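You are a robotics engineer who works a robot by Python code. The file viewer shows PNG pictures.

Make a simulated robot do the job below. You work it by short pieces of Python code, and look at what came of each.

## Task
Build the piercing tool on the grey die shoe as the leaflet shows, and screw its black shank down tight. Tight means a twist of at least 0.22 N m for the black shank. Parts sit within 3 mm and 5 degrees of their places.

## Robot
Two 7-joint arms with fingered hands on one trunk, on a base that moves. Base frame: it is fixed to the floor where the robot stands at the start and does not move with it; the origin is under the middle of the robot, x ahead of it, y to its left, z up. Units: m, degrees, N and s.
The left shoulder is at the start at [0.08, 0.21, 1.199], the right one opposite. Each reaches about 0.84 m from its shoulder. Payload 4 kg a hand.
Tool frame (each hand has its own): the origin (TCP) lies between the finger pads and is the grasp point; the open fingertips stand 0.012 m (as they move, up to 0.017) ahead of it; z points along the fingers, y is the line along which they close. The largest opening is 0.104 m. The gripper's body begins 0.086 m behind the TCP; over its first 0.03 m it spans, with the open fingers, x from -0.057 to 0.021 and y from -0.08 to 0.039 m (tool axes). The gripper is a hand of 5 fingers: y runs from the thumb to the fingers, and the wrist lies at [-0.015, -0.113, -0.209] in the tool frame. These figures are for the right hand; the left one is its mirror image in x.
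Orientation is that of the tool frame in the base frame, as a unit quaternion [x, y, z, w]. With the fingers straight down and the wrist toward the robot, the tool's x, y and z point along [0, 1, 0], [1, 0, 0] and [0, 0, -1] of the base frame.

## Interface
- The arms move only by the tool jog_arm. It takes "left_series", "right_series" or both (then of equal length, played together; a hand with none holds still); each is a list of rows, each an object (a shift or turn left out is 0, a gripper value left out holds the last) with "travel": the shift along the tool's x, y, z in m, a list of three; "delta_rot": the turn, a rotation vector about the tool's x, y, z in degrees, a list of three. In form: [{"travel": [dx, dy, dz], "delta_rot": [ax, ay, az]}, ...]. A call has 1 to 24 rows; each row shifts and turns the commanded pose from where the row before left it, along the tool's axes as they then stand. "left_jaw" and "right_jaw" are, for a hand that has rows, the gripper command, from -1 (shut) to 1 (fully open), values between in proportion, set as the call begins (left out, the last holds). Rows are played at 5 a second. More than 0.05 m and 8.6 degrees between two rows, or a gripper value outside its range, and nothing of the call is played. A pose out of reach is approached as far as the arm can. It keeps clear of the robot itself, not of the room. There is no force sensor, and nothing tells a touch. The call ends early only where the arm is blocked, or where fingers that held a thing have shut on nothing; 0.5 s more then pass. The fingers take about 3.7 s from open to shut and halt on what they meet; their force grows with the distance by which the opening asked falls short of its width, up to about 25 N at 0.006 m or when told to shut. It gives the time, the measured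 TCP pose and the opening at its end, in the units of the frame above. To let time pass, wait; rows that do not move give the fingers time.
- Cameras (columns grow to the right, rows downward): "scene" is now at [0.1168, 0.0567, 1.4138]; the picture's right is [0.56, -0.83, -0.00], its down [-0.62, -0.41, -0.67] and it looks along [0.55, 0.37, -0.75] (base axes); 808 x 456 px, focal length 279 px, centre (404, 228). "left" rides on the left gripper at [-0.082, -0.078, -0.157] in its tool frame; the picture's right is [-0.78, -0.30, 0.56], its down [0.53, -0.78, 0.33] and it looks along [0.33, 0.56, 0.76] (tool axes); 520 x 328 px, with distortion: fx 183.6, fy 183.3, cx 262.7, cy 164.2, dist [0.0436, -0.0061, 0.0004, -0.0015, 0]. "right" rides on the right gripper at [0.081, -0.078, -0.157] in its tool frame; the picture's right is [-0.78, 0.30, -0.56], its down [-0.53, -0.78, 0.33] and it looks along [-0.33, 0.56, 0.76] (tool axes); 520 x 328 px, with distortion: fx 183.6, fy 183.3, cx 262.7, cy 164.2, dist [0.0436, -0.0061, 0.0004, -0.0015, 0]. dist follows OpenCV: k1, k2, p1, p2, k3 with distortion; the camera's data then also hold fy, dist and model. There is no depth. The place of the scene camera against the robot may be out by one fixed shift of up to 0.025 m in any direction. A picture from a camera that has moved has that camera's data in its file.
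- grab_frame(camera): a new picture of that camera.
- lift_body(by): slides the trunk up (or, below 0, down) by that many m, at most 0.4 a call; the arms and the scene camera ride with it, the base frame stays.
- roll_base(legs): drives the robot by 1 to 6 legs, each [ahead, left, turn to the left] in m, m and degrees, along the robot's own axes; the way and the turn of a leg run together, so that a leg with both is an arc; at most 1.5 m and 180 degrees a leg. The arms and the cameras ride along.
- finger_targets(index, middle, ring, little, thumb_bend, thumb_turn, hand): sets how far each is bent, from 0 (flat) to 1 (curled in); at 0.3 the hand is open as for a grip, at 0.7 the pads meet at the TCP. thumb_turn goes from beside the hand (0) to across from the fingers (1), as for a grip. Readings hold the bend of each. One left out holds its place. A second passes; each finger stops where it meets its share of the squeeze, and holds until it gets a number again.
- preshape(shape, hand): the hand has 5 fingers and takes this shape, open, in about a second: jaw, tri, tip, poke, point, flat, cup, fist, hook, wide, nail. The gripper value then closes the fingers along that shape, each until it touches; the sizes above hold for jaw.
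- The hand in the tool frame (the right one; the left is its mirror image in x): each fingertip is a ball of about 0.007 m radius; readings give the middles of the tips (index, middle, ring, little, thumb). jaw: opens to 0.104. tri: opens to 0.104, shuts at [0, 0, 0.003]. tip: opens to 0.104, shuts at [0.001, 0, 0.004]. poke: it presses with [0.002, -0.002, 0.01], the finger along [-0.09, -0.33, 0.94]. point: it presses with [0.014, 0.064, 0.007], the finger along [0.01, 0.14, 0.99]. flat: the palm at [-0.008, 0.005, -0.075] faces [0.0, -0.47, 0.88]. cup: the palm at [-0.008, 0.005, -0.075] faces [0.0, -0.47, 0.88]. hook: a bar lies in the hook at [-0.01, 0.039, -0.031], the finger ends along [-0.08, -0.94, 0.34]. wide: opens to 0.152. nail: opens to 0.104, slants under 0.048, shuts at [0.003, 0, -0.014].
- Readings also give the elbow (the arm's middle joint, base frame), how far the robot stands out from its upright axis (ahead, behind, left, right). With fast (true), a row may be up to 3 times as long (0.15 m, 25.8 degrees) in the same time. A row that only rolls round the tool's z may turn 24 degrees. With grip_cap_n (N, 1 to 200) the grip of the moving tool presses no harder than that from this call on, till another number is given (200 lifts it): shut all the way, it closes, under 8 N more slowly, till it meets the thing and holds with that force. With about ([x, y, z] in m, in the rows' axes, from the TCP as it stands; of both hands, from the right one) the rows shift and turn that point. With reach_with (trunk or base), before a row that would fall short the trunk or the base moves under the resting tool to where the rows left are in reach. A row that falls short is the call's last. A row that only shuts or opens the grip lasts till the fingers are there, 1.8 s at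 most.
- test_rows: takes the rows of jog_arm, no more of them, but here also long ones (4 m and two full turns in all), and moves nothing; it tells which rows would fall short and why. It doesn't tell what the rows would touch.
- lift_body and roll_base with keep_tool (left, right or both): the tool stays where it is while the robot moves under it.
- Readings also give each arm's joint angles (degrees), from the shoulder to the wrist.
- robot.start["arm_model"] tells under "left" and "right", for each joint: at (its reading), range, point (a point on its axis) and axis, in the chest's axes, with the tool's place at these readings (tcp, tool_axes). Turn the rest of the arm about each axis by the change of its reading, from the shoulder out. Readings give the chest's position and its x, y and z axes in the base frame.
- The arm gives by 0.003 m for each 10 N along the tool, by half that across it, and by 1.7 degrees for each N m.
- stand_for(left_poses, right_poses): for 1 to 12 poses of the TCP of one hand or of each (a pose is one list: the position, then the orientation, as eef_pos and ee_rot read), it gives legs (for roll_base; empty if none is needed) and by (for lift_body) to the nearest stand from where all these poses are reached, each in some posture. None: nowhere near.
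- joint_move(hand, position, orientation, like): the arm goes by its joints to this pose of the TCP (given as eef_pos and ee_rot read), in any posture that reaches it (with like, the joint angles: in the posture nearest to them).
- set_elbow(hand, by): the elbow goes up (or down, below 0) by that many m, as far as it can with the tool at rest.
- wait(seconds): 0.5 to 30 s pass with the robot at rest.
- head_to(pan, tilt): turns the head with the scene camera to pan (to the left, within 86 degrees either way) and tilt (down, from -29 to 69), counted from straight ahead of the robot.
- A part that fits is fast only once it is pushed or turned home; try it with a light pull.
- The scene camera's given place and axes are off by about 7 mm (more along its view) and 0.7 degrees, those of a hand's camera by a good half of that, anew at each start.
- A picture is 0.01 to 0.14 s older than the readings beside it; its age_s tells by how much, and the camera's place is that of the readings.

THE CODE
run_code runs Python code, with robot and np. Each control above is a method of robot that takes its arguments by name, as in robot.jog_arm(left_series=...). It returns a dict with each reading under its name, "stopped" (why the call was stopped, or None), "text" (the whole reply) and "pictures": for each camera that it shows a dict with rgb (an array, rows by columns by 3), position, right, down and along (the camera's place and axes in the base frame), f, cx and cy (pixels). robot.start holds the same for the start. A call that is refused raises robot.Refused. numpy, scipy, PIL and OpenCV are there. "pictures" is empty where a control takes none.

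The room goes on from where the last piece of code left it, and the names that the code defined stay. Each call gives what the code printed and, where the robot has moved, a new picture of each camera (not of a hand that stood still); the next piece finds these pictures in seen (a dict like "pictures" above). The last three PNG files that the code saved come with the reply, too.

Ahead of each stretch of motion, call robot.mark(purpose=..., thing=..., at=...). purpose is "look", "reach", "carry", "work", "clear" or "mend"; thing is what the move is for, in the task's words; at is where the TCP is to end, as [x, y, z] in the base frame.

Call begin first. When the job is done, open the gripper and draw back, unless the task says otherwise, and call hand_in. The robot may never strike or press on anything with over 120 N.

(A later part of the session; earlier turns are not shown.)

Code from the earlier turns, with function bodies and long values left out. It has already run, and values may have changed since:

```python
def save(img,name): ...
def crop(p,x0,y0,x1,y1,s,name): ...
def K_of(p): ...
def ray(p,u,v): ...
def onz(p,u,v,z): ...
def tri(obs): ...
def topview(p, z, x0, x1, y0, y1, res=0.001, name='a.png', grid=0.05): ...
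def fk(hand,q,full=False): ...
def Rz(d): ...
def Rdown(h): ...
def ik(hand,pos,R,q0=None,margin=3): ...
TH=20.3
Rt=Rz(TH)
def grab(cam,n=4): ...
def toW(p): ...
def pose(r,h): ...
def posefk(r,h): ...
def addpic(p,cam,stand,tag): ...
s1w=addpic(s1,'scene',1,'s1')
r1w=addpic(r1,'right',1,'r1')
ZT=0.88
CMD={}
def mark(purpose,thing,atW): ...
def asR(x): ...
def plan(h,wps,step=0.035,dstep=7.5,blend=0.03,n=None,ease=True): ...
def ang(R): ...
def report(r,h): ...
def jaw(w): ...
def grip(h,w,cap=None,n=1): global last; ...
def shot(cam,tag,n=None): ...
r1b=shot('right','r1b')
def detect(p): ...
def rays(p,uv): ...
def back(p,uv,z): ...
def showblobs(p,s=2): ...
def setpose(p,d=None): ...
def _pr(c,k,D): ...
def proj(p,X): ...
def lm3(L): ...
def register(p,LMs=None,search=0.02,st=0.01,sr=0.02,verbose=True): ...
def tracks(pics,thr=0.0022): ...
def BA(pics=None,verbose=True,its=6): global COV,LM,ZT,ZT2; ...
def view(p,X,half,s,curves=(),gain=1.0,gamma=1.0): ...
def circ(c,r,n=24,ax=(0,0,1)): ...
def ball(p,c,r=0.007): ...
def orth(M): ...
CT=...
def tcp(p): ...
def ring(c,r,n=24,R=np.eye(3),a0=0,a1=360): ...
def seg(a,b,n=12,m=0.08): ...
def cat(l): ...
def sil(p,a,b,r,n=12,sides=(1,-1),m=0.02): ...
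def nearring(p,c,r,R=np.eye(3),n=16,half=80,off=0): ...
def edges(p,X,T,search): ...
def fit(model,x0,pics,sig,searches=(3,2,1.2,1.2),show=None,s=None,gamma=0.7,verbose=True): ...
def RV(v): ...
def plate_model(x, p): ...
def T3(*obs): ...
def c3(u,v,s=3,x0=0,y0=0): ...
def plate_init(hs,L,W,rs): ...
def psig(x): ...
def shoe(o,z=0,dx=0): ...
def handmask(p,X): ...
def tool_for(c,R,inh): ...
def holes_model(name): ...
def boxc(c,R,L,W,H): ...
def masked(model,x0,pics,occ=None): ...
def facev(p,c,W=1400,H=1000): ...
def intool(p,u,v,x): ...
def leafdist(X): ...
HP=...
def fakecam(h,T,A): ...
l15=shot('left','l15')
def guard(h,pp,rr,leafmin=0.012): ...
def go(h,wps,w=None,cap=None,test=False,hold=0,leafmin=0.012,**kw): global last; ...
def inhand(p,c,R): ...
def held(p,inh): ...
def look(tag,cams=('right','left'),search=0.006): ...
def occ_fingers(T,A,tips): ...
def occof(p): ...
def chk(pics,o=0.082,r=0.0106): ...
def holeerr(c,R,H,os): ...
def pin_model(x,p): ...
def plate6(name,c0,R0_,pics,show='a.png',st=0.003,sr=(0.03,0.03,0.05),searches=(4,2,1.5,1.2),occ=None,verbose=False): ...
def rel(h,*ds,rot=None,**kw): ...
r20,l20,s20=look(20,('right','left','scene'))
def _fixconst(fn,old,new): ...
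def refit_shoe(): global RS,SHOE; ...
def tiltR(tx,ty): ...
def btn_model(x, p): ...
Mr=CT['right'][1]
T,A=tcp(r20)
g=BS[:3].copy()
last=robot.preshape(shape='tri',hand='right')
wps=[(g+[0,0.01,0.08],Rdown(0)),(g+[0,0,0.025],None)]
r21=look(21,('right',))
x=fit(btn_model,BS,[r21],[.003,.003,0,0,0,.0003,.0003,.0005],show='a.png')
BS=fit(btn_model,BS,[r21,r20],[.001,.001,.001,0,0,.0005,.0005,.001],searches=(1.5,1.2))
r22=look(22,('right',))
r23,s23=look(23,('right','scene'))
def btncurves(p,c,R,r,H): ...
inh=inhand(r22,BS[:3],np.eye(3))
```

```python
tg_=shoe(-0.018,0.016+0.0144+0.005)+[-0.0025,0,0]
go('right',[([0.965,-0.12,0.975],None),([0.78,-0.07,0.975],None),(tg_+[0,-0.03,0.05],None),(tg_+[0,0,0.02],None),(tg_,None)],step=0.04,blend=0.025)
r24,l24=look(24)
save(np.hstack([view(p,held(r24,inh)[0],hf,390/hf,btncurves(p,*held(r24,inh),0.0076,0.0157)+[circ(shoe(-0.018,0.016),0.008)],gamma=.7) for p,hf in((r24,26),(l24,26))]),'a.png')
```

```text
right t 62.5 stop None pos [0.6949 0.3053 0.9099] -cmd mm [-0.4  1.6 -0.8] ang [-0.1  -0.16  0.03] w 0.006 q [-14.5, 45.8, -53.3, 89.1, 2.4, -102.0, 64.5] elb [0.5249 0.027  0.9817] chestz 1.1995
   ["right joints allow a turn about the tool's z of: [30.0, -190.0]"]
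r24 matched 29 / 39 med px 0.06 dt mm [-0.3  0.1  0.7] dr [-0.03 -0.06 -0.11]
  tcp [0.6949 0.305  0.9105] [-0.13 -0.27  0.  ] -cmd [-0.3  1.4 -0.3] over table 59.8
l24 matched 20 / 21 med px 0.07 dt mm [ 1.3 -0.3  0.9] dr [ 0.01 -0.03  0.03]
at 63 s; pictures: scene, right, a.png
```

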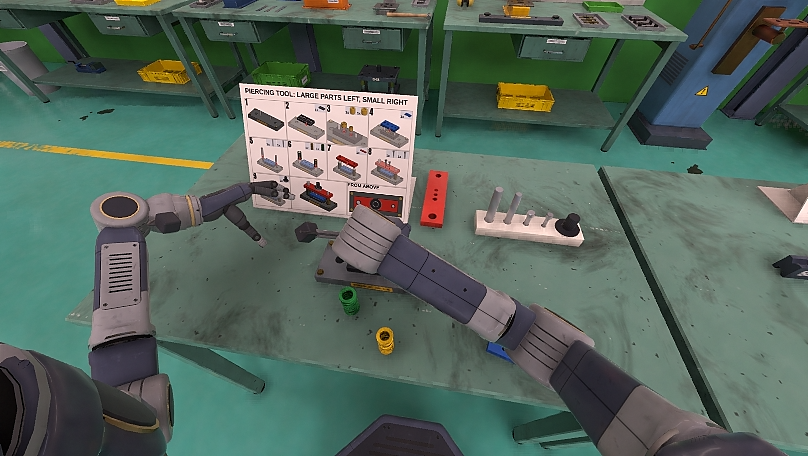

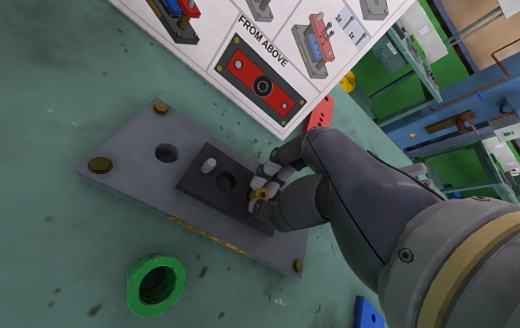

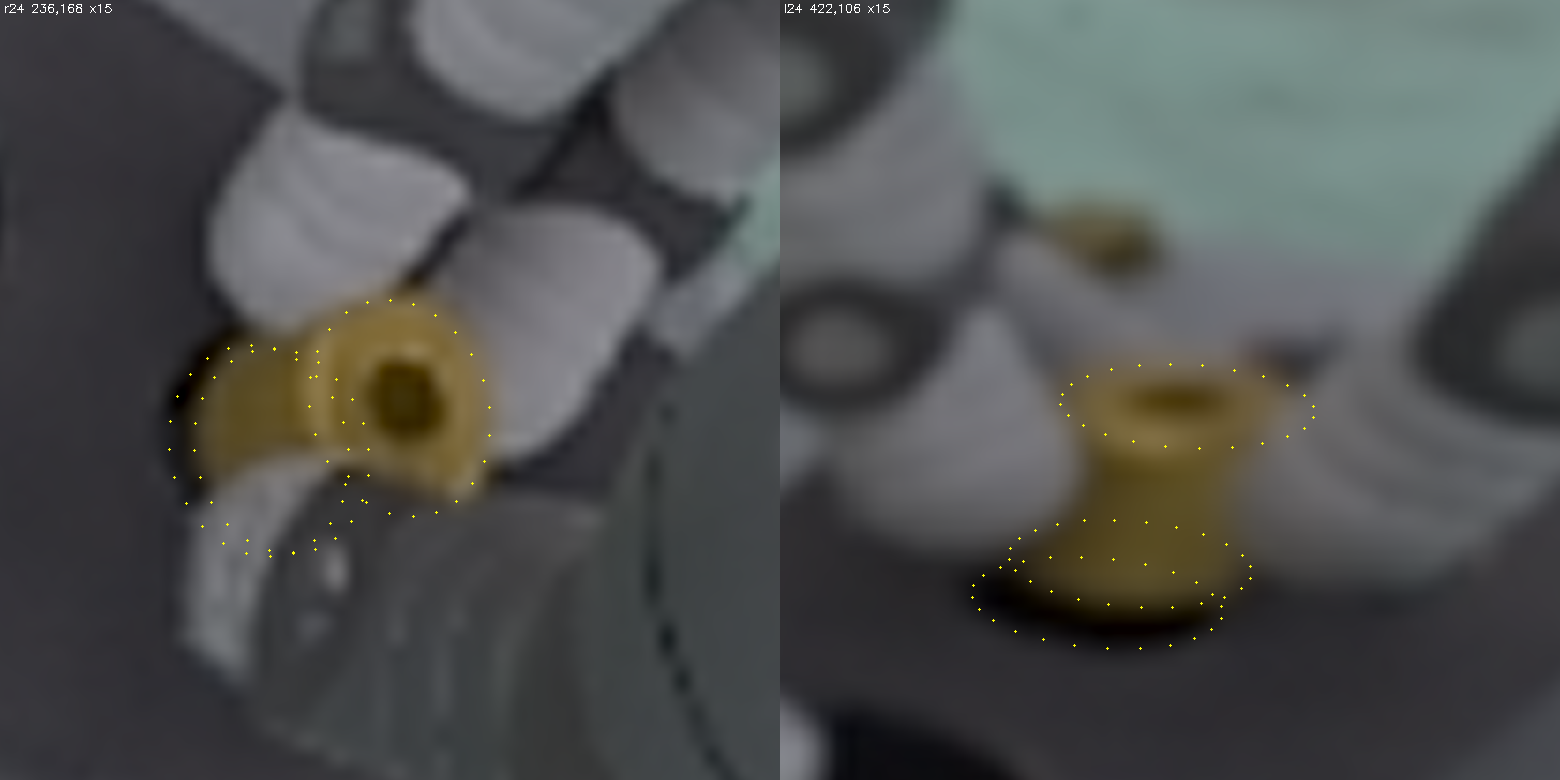

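```python
def btn_held(x,p):
    R=tiltR(x[3],x[4]);c=x[:3];b=c-R[:,2]*x[7]
    if p['cam']==HOLD:
        s=1 if HOLD=='right' else -1
        return cat([nearring(p,c,x[5],R,14,75,180+15*s),ring(c,x[6],16,R),nearring(p,b,x[5],R,10,35,-40*s)])
    return cat([nearring(p,c,x[5],R,8,40,180),ring(c,x[6],16,R),nearring(p,b,x[5],R,14,70)])
HOLD='right'
x=fit(btn_held,np.r_[held(r24,inh)[0],0,0,BS[5:]],[r24,l24],[.001,.001,.001,.05,.05,.0002,.0003,.0003],searches=(2,1.5,1.2),show='a.png')
def btnerr(x,o):
    R=tiltR(x[3],x[4]);print('  top',np.round((x[:3]-shoe(o,0.016))*1000,2),'bottom',np.round((x[:3]-R[:,2]*x[7]-shoe(o,0.016))*1000,2),'tilt',np.degrees(x[3:5]).round(1))
btnerr(x,-0.018);chk([r24,l24])
```

```text
x [696.84 304.18 912.12   9.9   -7.74   7.64   3.15  15.68] 
 sd [ 0.13  0.18  0.19 14.54 20.62  0.12  0.09  0.21] med px [0.07, 0.08]
  top [-0.89  0.53 20.77] bottom [-0.77  0.69  5.09] tilt [ 0.6 -0.4]
  chk r24 [0.18 0.21] 10.82
  chk l24 [ 0.2  -0.21] 10.63
at 63 s; pictures: a.png
```

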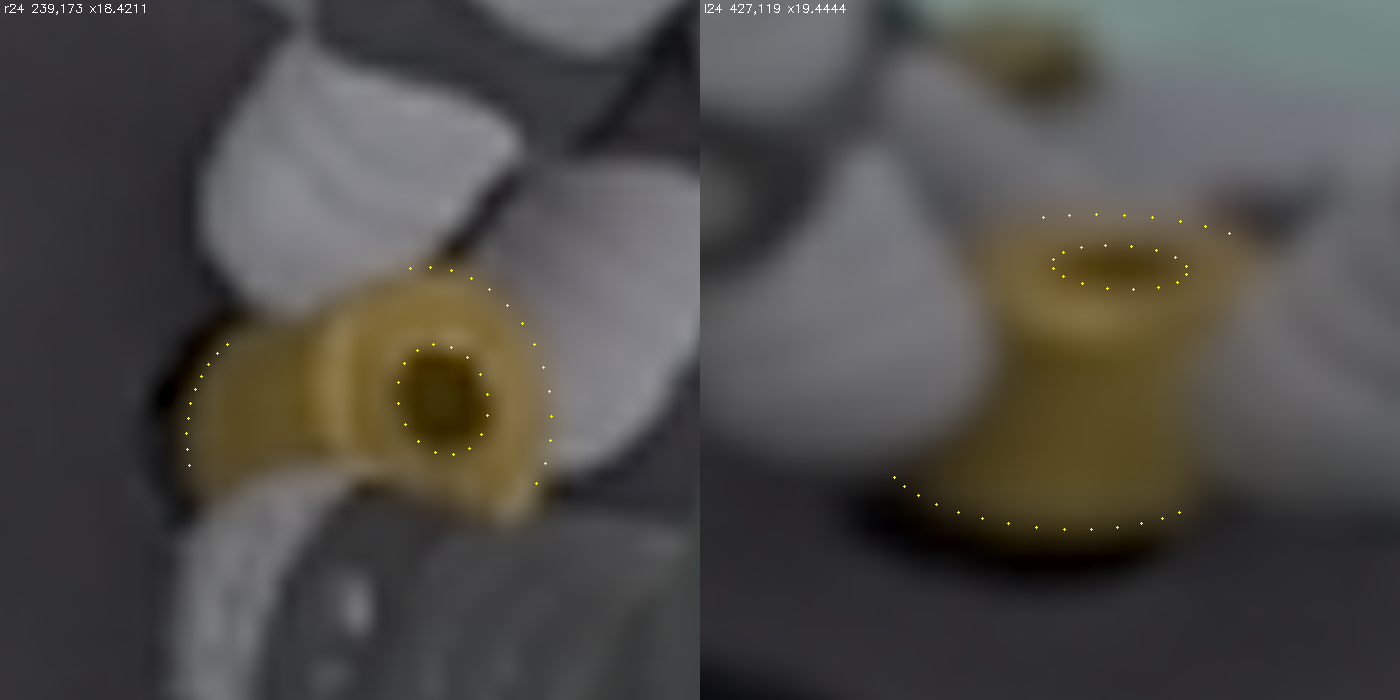

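```python
inh=inhand(r24,x[:3],np.eye(3))
rel('right',[0.85,-0.6,-2.8],[0,0,-5.8],step=0.003,ease=False)
r25,l25=look(25)
x=fit(btn_held,np.r_[held(r25,inh)[0],0,0,BS[5:]],[r25,l25],[.001,.001,.001,.01,.01,.0002,.0003,.0003],searches=(2,1.5,1.2),show='a.png');btnerr(x,-0.018)
```

```text
right t 63.4 stop None pos [0.696  0.3049 0.9046] -cmd mm [-0.1  1.8  2.5] ang [-0.1  -0.16  0.03] w 0.0064 q [-14.1, 44.9, -53.7, 88.7, 1.8, -100.8, 64.5] elb [0.5241 0.0233 0.9791] chestz 1.1996
   ["right joints allow a turn about the tool's z of: [30.0, -190.0]"]
r25 matched 27 / 36 med px 0.06 dt mm [ 0.9 -0.9 -0.2] dr [ 0.01 -0.07  0.04]
  tcp [0.6964 0.304  0.9037] [-0.12 -0.23 -0.05] -cmd [0.3 1.  1.5] over table 53.0
l25 matched 18 / 19 med px 0.05 dt mm [ 1.4 -0.2  0.9] dr [-0.   -0.03  0.01]
 x [698.07 303.26 905.75   3.1   -3.14   7.62   3.16  14.83] 
 sd [ 0.12  0.15  0.16  9.53 10.99  0.13  0.08  0.24] med px [0.11, 0.07]
  top [ 0.34 -0.39 14.4 ] bottom [ 0.39 -0.34 -0.43] tilt [ 0.2 -0.2]
at 63 s; pictures: scene, right, a.png
```

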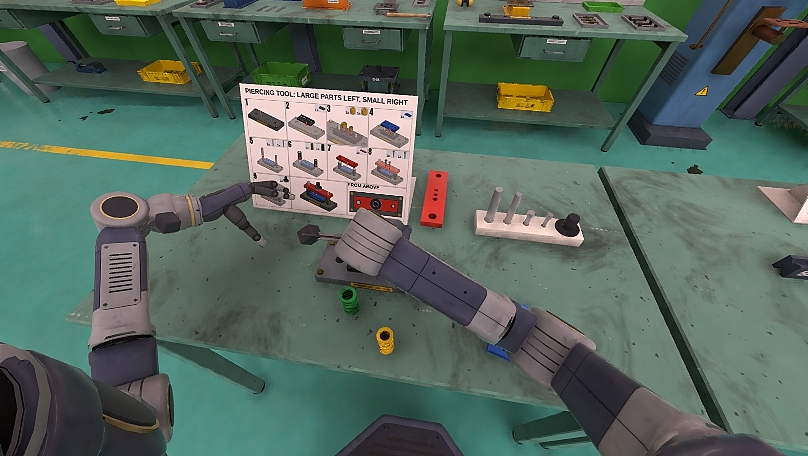

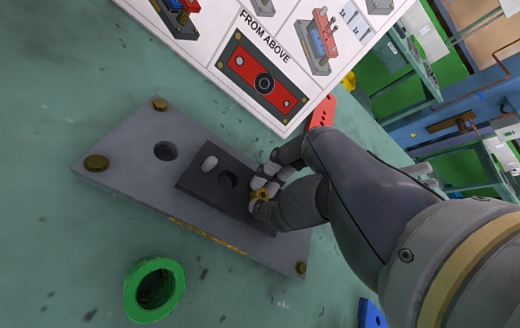

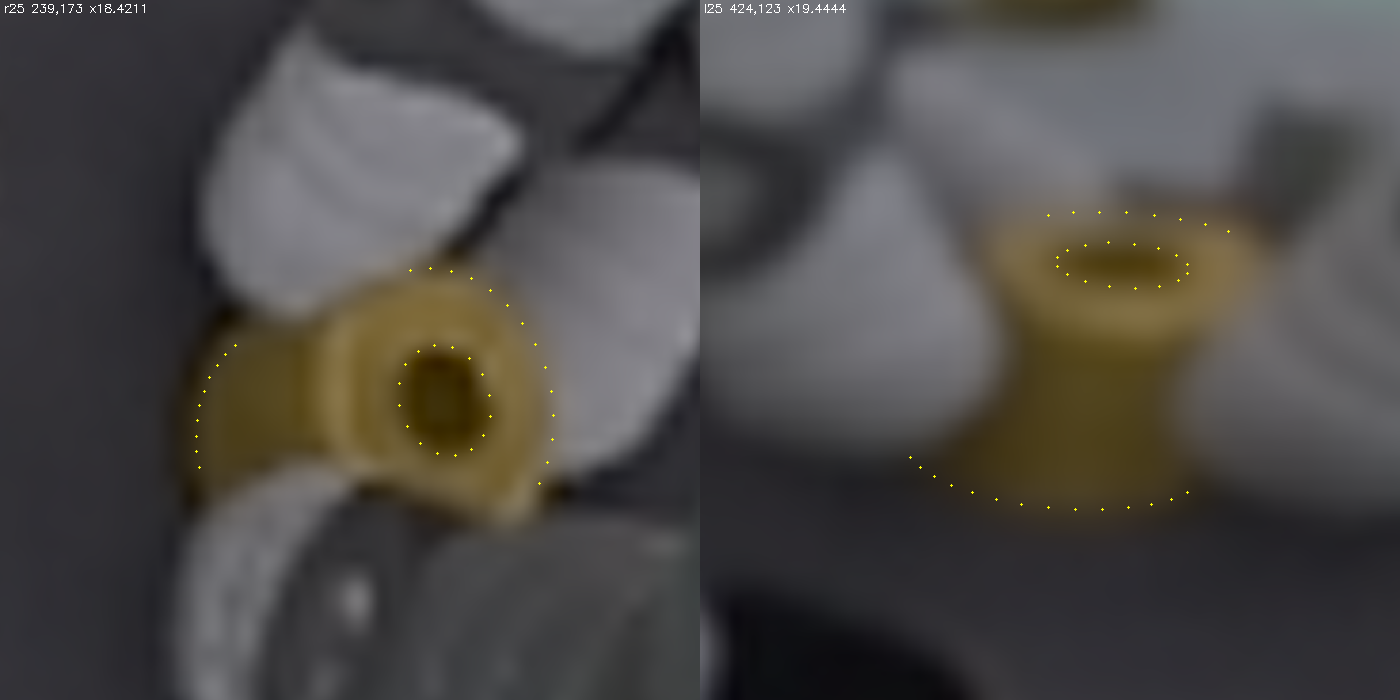

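```python
rel('right',[-0.3,0.3,0.8],w=0.022,n=1,hold=6)
r26,l26=look(26)
save(np.hstack([view(p,shoe(-0.018,0.022),26,15,gamma=.7) for p in (r26,l26)]),'a.png')
```

```text
right t 66.1 stop None pos [0.6969 0.3036 0.9038] -cmd mm [1.1 0.2 0.9] ang [-0.19 -0.16  0.03] w 0.0249 q [-14.0, 44.9, -53.7, 88.7, 1.9, -100.8, 64.5] elb [0.5235 0.0254 0.9787] chestz 1.1995
   ["right joints allow a turn about the tool's z of: [30.0, -190.0]"]
r26 matched 29 / 37 med px 0.06 dt mm [ 1.   0.1 -0.2] dr [ 0.03 -0.01 -0.02]
  tcp [0.6966 0.3036 0.9029] [-0.15 -0.25  0.06] -cmd [ 0.8  0.2 -0. ] over table 52.2
l26 matched 19 / 20 med px 0.08 dt mm [ 1.5 -0.2  0.8] dr [-0.02 -0.01  0.01]
at 66 s; pictures: scene, right, a.png
```

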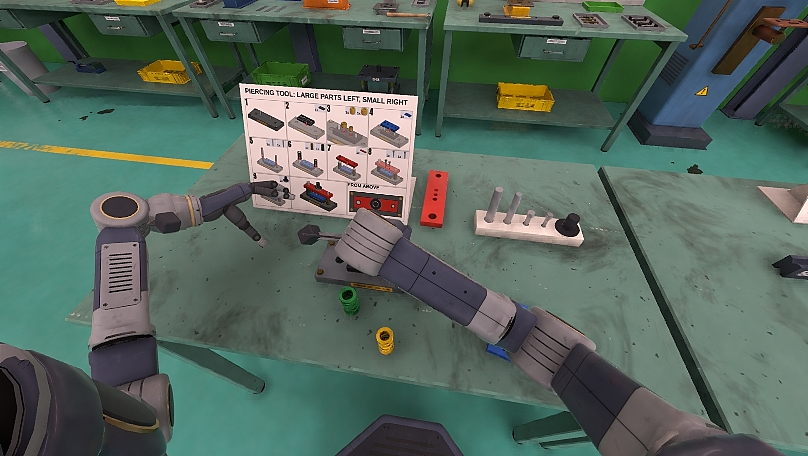

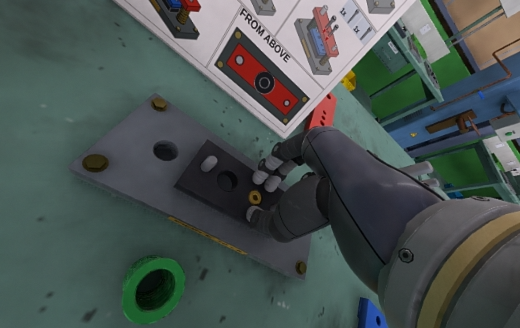

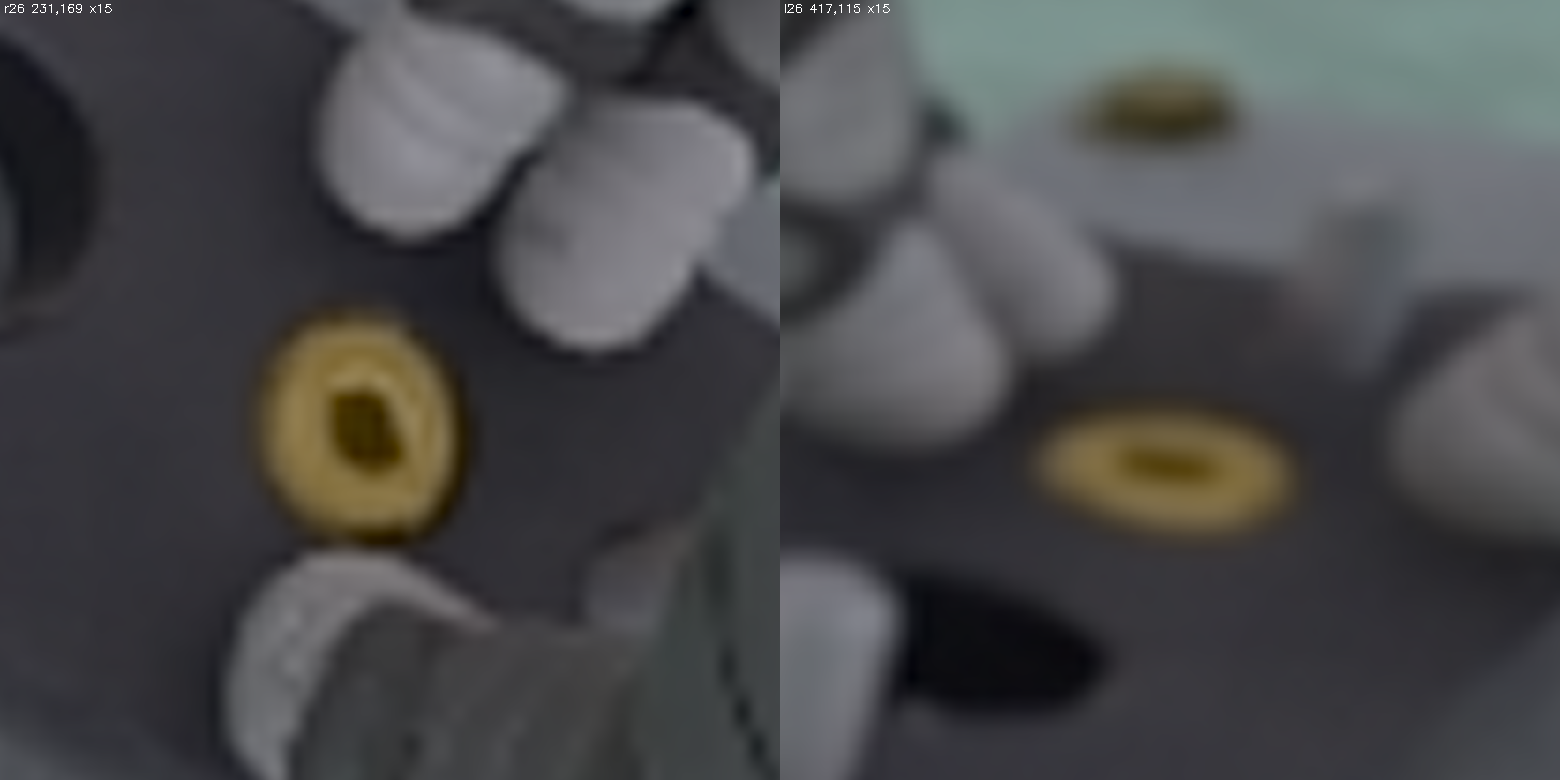

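```python
x=fit(lambda x,p:cat([ring(x[:3],x[3],24),ring(x[:3],x[4],16)]),np.r_[shoe(-0.018,0.016),0.0073,0.003],[r26,l26],[.001]*3+[.0004]*2,searches=(1.5,1.2));print((x[:3]-shoe(-0.018,0.016))*1000)
p0=CMD['right'][0]
mark('clear','small brass button',[0.665,0.10,1.02])
go('right',[(p0+[0,0,0.06],None),([0.665,0.10,1.02],None)],step=0.045,w=0.036)
def basepose(r=None):
    x,y,h=(r or last)['robot x, y, heading'];return np.r_[(Rt.T@[x,y,0])[:2],h-TH]
def drive(goals):
    global last
    b0=basepose();b=b0.copy();legs=[]
    for g_ in goals:
        g_=np.array(g_,float);dh=g_[2]-b[2];v=Rz(-b[2]-dh/2)@np.r_[g_[:2]-b[:2],0]/np.sinc(dh/360);legs.append([float(v[0]),float(v[1]),float(dh)]);b=g_
    last=robot.roll_base(legs=legs);b1=basepose();print('legs',np.round(legs,3).tolist(),'now',b1,last['stopped'],last['clock'])
    Q=Rz(b1[2]-b0[2])
    for h in CMD: CMD[h]=[Q@(CMD[h][0]-np.r_[b0[:2],0])+np.r_[b1[:2],0],Q@CMD[h][1]];report(last,h)
HOME=basepose();print(HOME)
BL=onz(r20,*c3(329,302),ZT+0.016)
mark('reach','large brass button',BL)
drive([(0.16,0.95,0)])
```

```text
x [697.55 303.88 891.43   7.78   3.07] 
 sd [0.12 0.17 0.19 0.1  0.11] med px [0.18, 0.22]
[-0.1813  0.2286  0.0845]
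right t 68.1 stop None pos [0.6627 0.1002 1.0225] -cmd mm [-2.3  0.2  2.5] ang [-0.1  -0.07  0.09] w 0.0367 q [32.3, 65.7, -66.4, 124.7, 40.5, -112.3, 65.3] elb [ 0.5423 -0.1706  1.0689] chestz 1.1987
   ["right joints allow a turn about the tool's z of: [100.0, -230.0]"]
[0.2456 0.198  0.    ]
legs [[-0.086, 0.752, 0.0]] now [ 0.1622  0.9494 -0.2   ] None 72.5
left t 72.5 stop None pos [0.6602 1.2962 0.9382] -cmd mm [-1.  -5.1 -1. ] ang [-21.5  -33.99 -11.93] w 0.1038 q [72.6, 37.9, -41.7, 78.3, 87.1, -82.2, -39.4] elb [0.2815 1.3285 0.9539] chestz 1.1991
right t 72.5 stop None pos [0.5795 0.8461 1.0215] -cmd mm [-1.6 -3.9  1.5] ang [-0.35 -0.07  0.09] w 0.0367 q [32.4, 65.5, -66.4, 124.6, 40.4, -112.1, 65.2] elb [0.4575 0.5802 1.0664] chestz 1.1991
at 72 s; pictures: scene, right, left
```

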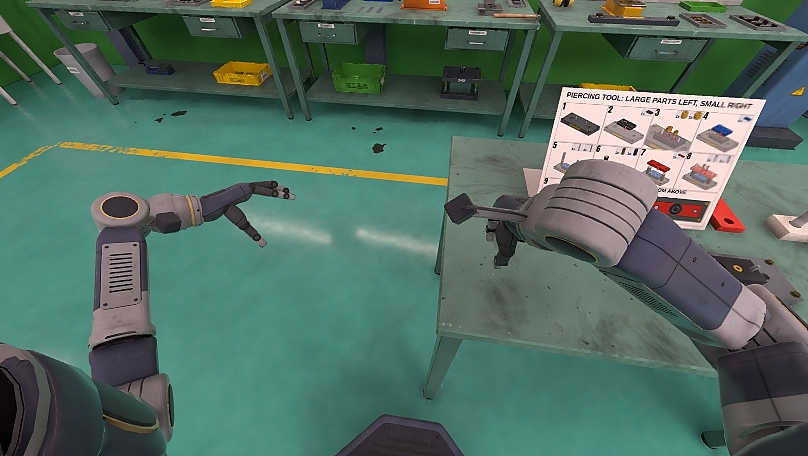

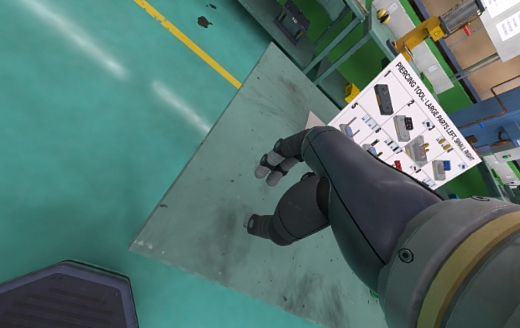

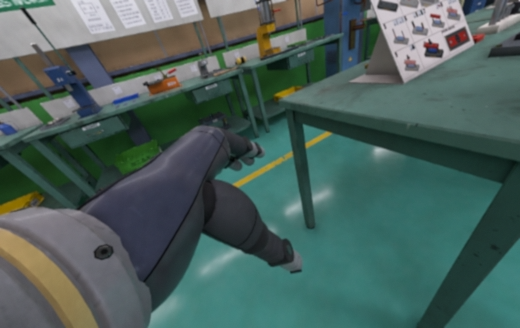

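```python
s27=shot('scene','s27');register(s27,search=0.02);s27['use']=False
print(onz(s27,428,397,0),onz(s27,437,274,0))
drive([(0.58,1.37,-90),(0.97,1.37,-90),(1.40,1.18,-90)])
s28=shot('scene','s28');register(s28,search=0.03);s28['use']=False
r28=shot('right','r28');register(r28,search=0.03);r28['use']=False
crop(s28,300,80,808,400,3,'a.png')
```

```text
s27 matched 31 / 77 med px 0.09 dt mm [0.5 1.4 1.2] dr [-0.01  0.08 -0.04]
[0.5156 0.8867 0.    ] [1.1322 0.883  0.    ]
legs [[-0.003, 0.658, -89.8], [0.0, 0.39, 0.0], [0.19, 0.43, 0.0]] now [  1.4144   1.1989 -88.6   ] None 81.1
left t 81.1 stop None pos [1.7797 0.7144 0.9374] -cmd mm [-0.4  4.6 -1.8] ang [-116.82  -10.85   34.55] w 0.1038 q [72.7, 37.7, -41.7, 78.8, 86.9, -82.3, -39.2] elb [1.7991 1.0952 0.9524] chestz 1.1999
   ['cut short: leg 1']
right t 81.1 stop None pos [1.3261 0.7814 1.0207] -cmd mm [-0.6  4.1  0.7] ang [-88.51   0.04   0.23] w 0.0367 q [32.7, 65.5, -66.4, 124.9, 40.5, -112.2, 65.1] elb [1.0521 0.897  1.0667] chestz 1.1999
   ['cut short: leg 1']
s28 matched 11 / 77 med px 0.05 dt mm [ 1.4  6.3 -0.6] dr [-0.07  0.05  0.02]
r28 few pairs
at 81 s; pictures: scene, right, left, a.png
```

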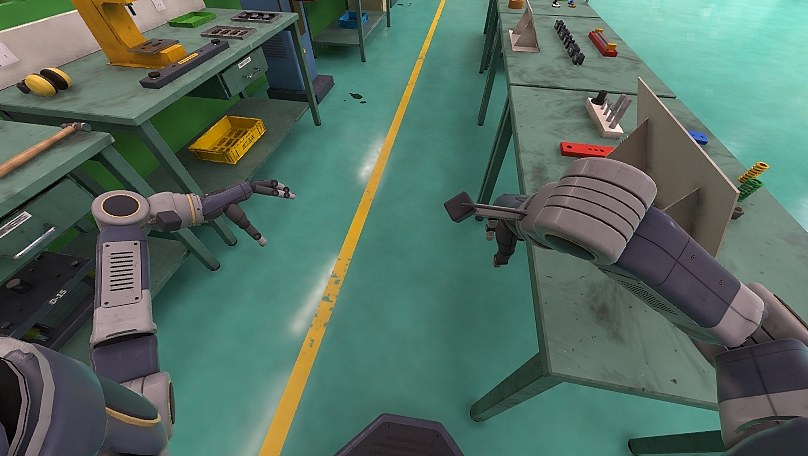

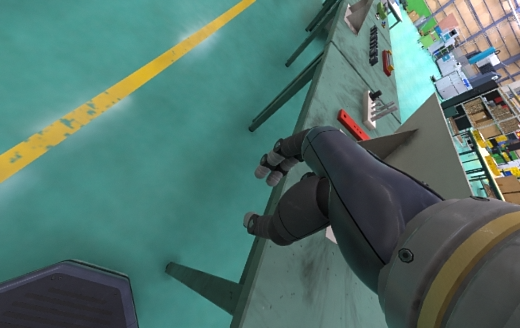

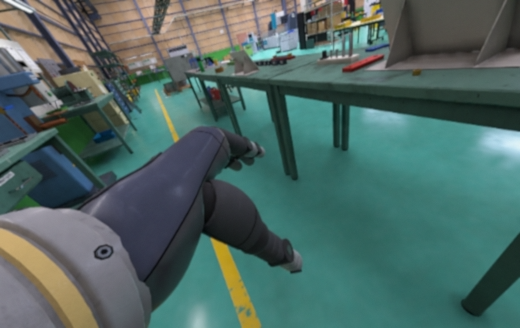

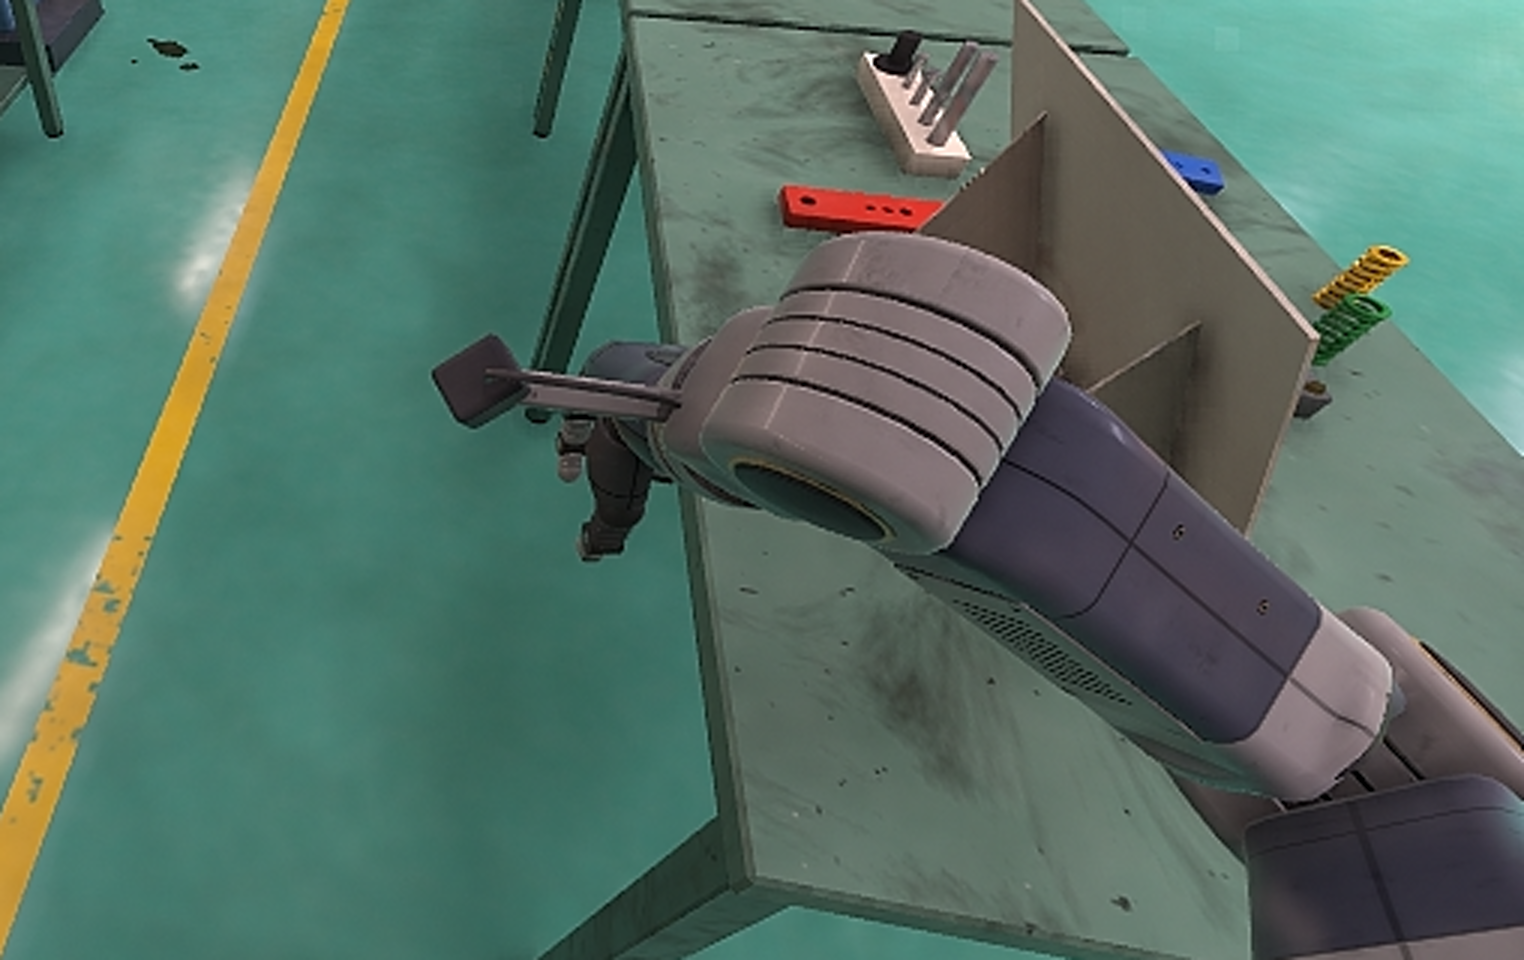

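```python
print([l for l in last['text'].split('\n') if not l.startswith(('left_','right_'))])
l28=shot('left','l28');setpose(l28);l28['use']=False
X=T3((l28,416,70.5),(r20,*c3(329,302)));print(BL)
lfc=[np.array(v) for v in([0.993,0.690,1.116],[0.991,0.27,1.116],[0.84,0.27,0.853],[0.84,0.69,0.853])]
cv_=[seg(lfc[i],lfc[(i+1)%4],30,0)[0] for i in range(4)]
save(np.hstack([view(s28,(680,170),(100,100),4,cv_),view(l28,(440,60),(80,80),5,cv_+[circ(BL,0.011)])]),'a.png')
g=BL.copy();g[2]=ZT+0.015
wps=[(g+[0.06,0.06,0.13],Rdown(-108)),(g+[0,0,0.05],None)]
rows,end,(pp,rr)=plan('right',wps);b=basepose();Q=Rz(b[2]);ch=Rt.T@np.array(last['chest position']);q=last['right_joint angles']
for p_,R_ in zip(pp,rr):
    q,e=ik('right',Q.T@(p_-ch),Q.T@R_,q);J=fk('right',q,True)[2]@Q.T+ch
    print(p_,'elb',J[3],'wrist',J[5],round(e,1))
go('right',wps,test=True,leafmin=None)
```

```text
['clock: 81.1', 'trunk travel left (down, up): [-0.574, 0.266]', 'robot x, y, heading: [0.9106, 1.6151, -68.3]', 'stands out: [0.575, 0.27, 0.574, 0.441]', 'chest position: [0.9168, 1.6174, 1.1999]', 'chest axes: [[0.3718, -0.9283, -0.0031], [0.9283, 0.3718, -0.0037], [0.0046, -0.0015, 1.0]]', 'head pan, tilt: [8.1, 49.9]', 'cut short: leg 1']
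[1.0905 0.496  0.865 ] [1.5 1.5]
[1.0893 0.4956 0.8667]
[1.3163 0.7643 1.0186] elb [1.0481 0.9028 1.0668] wrist [1.3007 0.8778 1.2277] 0.0
[1.2956 0.7384 1.0157] elb [1.0365 0.9126 1.0661] wrist [1.2845 0.8524 1.2249] 0.0
[1.2749 0.7125 1.0129] elb [1.0284 0.9196 1.0666] wrist [1.2683 0.8269 1.2221] 0.0
[1.2542 0.6866 1.0101] elb [1.023  0.9237 1.0682] wrist [1.2522 0.8012 1.2192] 0.0
[1.2335 0.6608 1.0072] elb [1.0197 0.9251 1.0709] wrist [1.236  0.7753 1.2164] 0.0
[1.2128 0.6349 1.0044] elb [1.0184 0.9239 1.0747] wrist [1.2198 0.7492 1.2135] 0.0
[1.1921 0.609  1.0015] elb [1.0188 0.9205 1.0796] wrist [1.2036 0.7229 1.2107] 0.0
[1.1714 0.5831 0.9987] elb [1.0208 0.9149 1.0856] wrist [1.1874 0.6965 1.2079] 0.0
[1.1507 0.5582 0.9915] elb [1.0242 0.9093 1.0901] wrist [1.1704 0.6711 1.2007] 0.0
[1.1321 0.5384 0.9727] elb [1.0275 0.9075 1.0879] wrist [1.1529 0.651  1.1819] 0.0
[1.115  0.5213 0.9499] elb [1.0317 0.9058 1.0842] wrist [1.1358 0.6339 1.1591] 0.0
[1.0979 0.5041 0.9271] elb [1.0382 0.9014 1.0824] wrist [1.1187 0.6168 1.1363] 0.0
[1.0893 0.4956 0.9157] elb [1.0425 0.898  1.0824] wrist [1.1101 0.6082 1.1248] 0.0
Traceback (most recent call last):
  File "code58", line 14, in <module>
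    go('right',wps,test=True,leafmin=None)
    ~~^^^^^^^^^^^^^^^^^^^^^^^^^^^^^^^^^^^^
  File "code38", line 10, in go
    rows,end,(pp,rr)=plan(h,wps,**kw);guard(h,pp,rr,leafmin)
                                      ~~~~~^^^^^^^^^^^^^^^^^
  File "code38", line 5, in guard
    assert 0.45<p_[0]<1.13 and -0.25<p_[1]<0.75 and 0.845<p_[2]<1.3,('box',p_)
           ^^^^^^^^^^^^^^^^^^^^^^^^^^^^^^^^^^^^^^^^^^^^^^^^^^^^^^^^
AssertionError: ('box', array([1.3163, 0.7643, 1.0186]))
at 81 s; pictures: a.png
```

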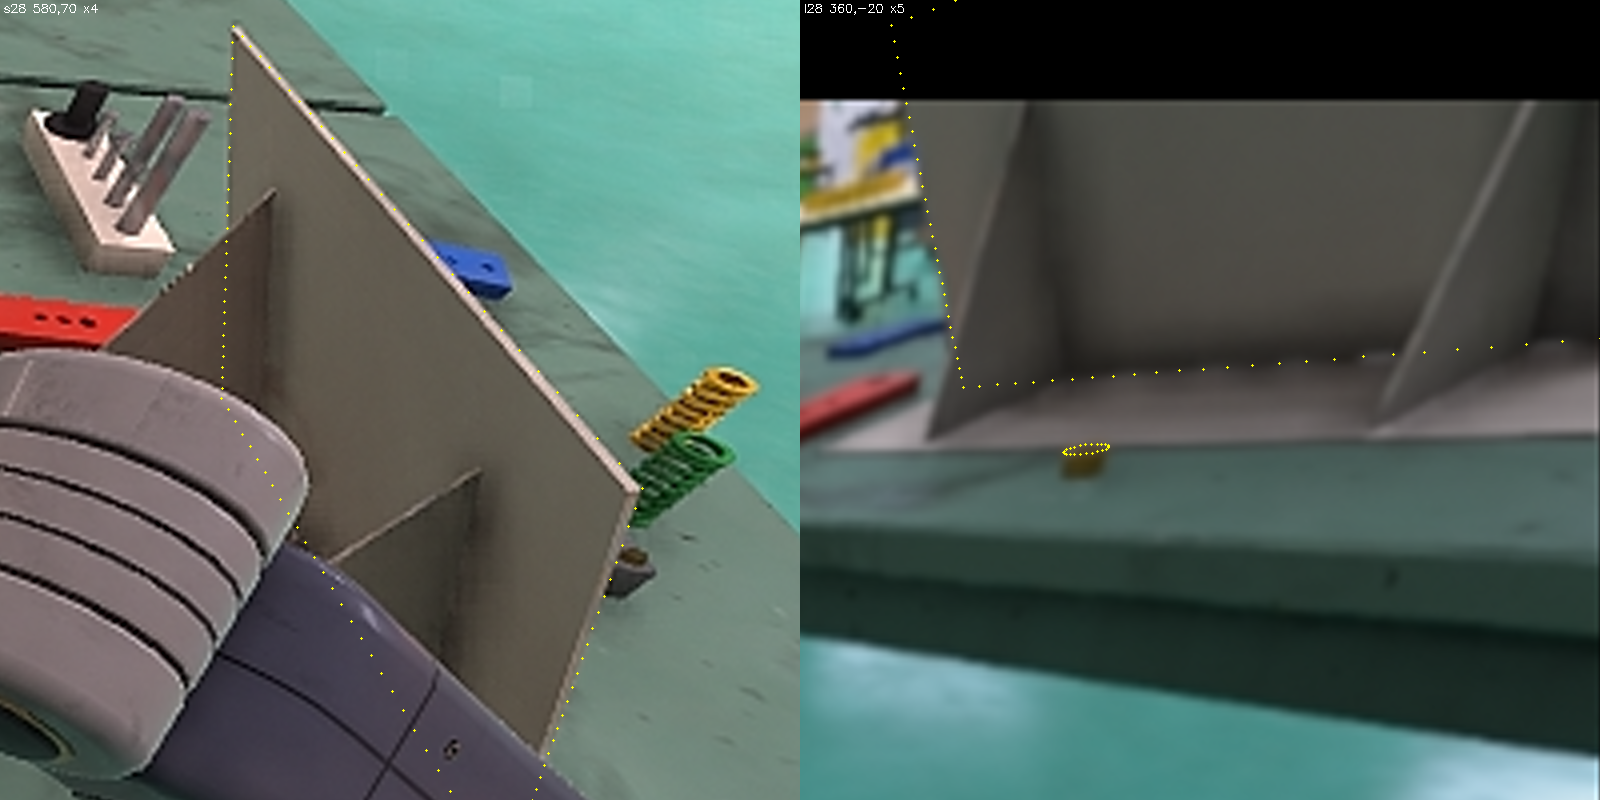

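```python
def guard(h,pp,rr,leafmin=0.012):
    Hh=HP*([1,1,1] if h=='left' else [-1,1,1])
    for p_,R_ in zip(pp,rr):
        X=p_+Hh@R_.T;m=(X[:,1]>0.262)&(X[:,1]<0.70)&(X[:,2]<1.13)
        if leafmin=='behind':
            assert 1.07<p_[0]<1.4 and 0.45<p_[1]<0.85 and 0.855<p_[2]<1.2,('box',p_);continue
        assert 0.45<p_[0]<1.13 and -0.25<p_[1]<0.75 and 0.845<p_[2]<1.3,('box',p_)
        if leafmin is not None and m.any(): assert leafdist(X[m]).min()>leafmin,('leaflet',p_)
wps=[(g+[0.06,0.06,0.12],Rdown(-112)),(g+[0,0,0.04],None)]
go('right',wps,test=True,leafmin='behind')
go('right',wps,leafmin='behind',step=0.04)
r29=shot('right','r29');setpose(r29);r29['use']=False
s29=shot('scene','s29');setpose(s29);s29['use']=False
print(tcp(r29)[0]-CMD['right'][0])
save(np.hstack([view(r29,BL,40,9,[circ(BL,0.011)]),view(s29,BL,60,6,[circ(BL,0.011)])]),'a.png')
```

```text
13 rows: every row is in reach
right fingertips at the last pose, as now bent (base frame): [[0.857, 0.82, 0.903], [0.84, 0.821, 0.903], [0.823, 0.854, 0.962], [0.813, 0.855, 0.969], [0.849, 0.872, 0.904]]
right t 84.8 stop None pos [1.0899 0.4997 0.909 ] -cmd mm [0.5 4.1 3.3] ang [-112.13   -0.04   -0.11] w 0.0367 q [36.7, 69.6, -68.0, 53.4, 38.0, -64.3, 39.7] elb [1.0355 0.8993 1.0875] chestz 1.1981
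   ["right joints allow a turn about the tool's z of: [60.0, -70.0]"]
[0.0002 0.0028 0.0027]
at 85 s; pictures: scene, right, a.png
```

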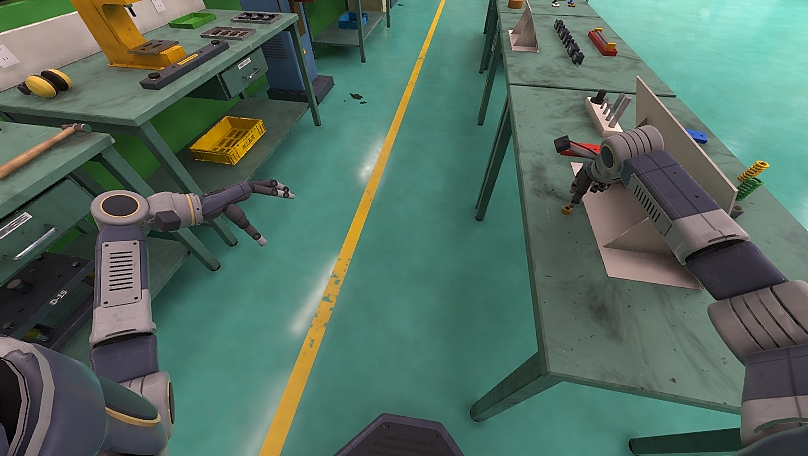

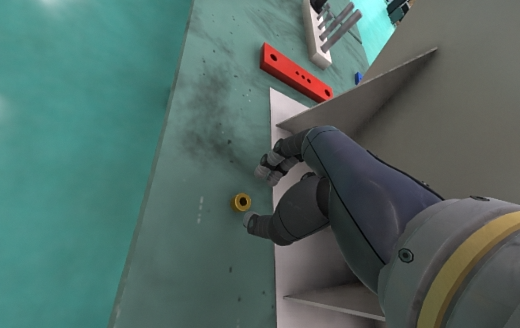

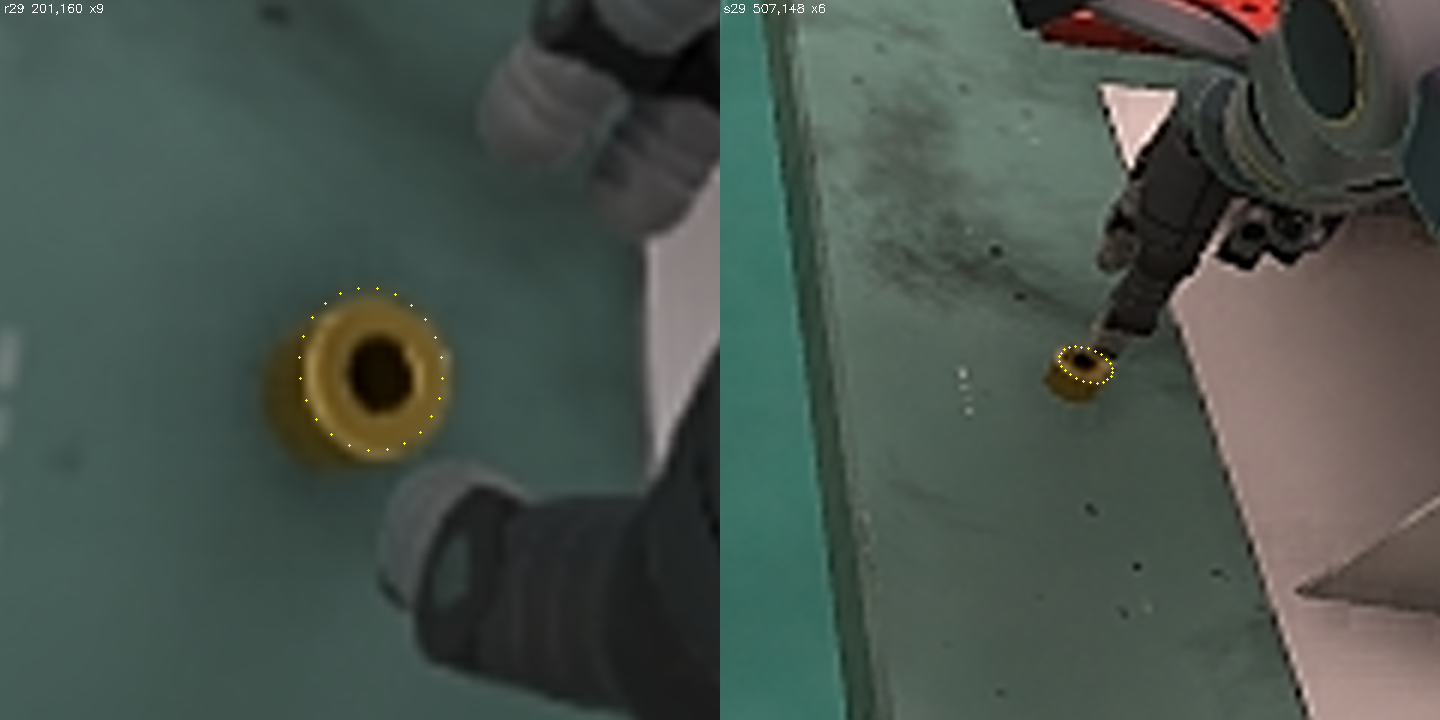

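```python
register(r29,search=0.008,st=0.001,sr=0.001)
xl=fit(btn_model,np.r_[BL[:2],ZT+0.0157,0,0,0.011,0.0053,0.0155],[r29],[.003,.003,0,0,0,.0005,.0005,.001],searches=(2,1.5,1.2))
T,A=tcp(r29);d=xl[:3]-(T+A@[0.0,0.001,0]);d[2]=ZT+0.0152-T[2];print(d*1000);assert np.abs(d[:2]).max()<0.006
rel('right',[d[0]*1000,d[1]*1000,-20],[0,0,d[2]*1000+20],step=0.014,leafmin='behind',w=0.032)
r30=shot('right','r30');r30['use']=False
L29=np.c_[back(r29,r29['blobs'][:,:2],ZT)[:,:2],r29['blobs'][:,2]];register(r30,L29,search=0.005,st=0.001,sr=0.001)
xl=fit(masked(btn_model,xl,[r29,r30],occof(r30)),xl,[r29,r30],[.003,.003,0.003,0,0,.0005,.0005,.001],searches=(2,1.5,1.2),show='a.png')
print(inhand(r30,xl[:3],np.eye(3))[0])
```

```text
r29 matched 8 / 71 med px 0.1 dt mm [ 0.7  0.7 -0.4] dr [-0.   -0.02 -0.  ]
 x [1088.79  497.16  866.37    0.      0.     10.75    5.12   14.87] 
 sd [0.12 0.1  0.   0.   0.   0.09 0.12 0.53] med px [0.12]
[ -1.1532  -0.9828 -42.0647]
right t 86.1 stop None pos [1.0891 0.4971 0.8648] -cmd mm [0.9 2.5 1.2] ang [-112.13   -0.04   -0.11] w 0.0329 q [35.3, 65.9, -68.5, 49.3, 35.6, -58.9, 39.6] elb [1.0435 0.8998 1.07  ] chestz 1.1981
   ["right joints allow a turn about the tool's z of: [60.0, -60.0]"]
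r30 matched 42 / 51 med px 0.05 dt mm [0.6 1.8 0.1] dr [-0.03 -0.01 -0.04]
 x [1088.22  496.85  865.19    0.      0.     10.81    5.1    14.74] 
 sd [0.56 0.26 0.92 0.   0.   0.11 0.08 0.37] med px [0.11, 0.12]
[-0.0009  0.0007 -0.0004]
at 86 s; pictures: scene, right, a.png
```

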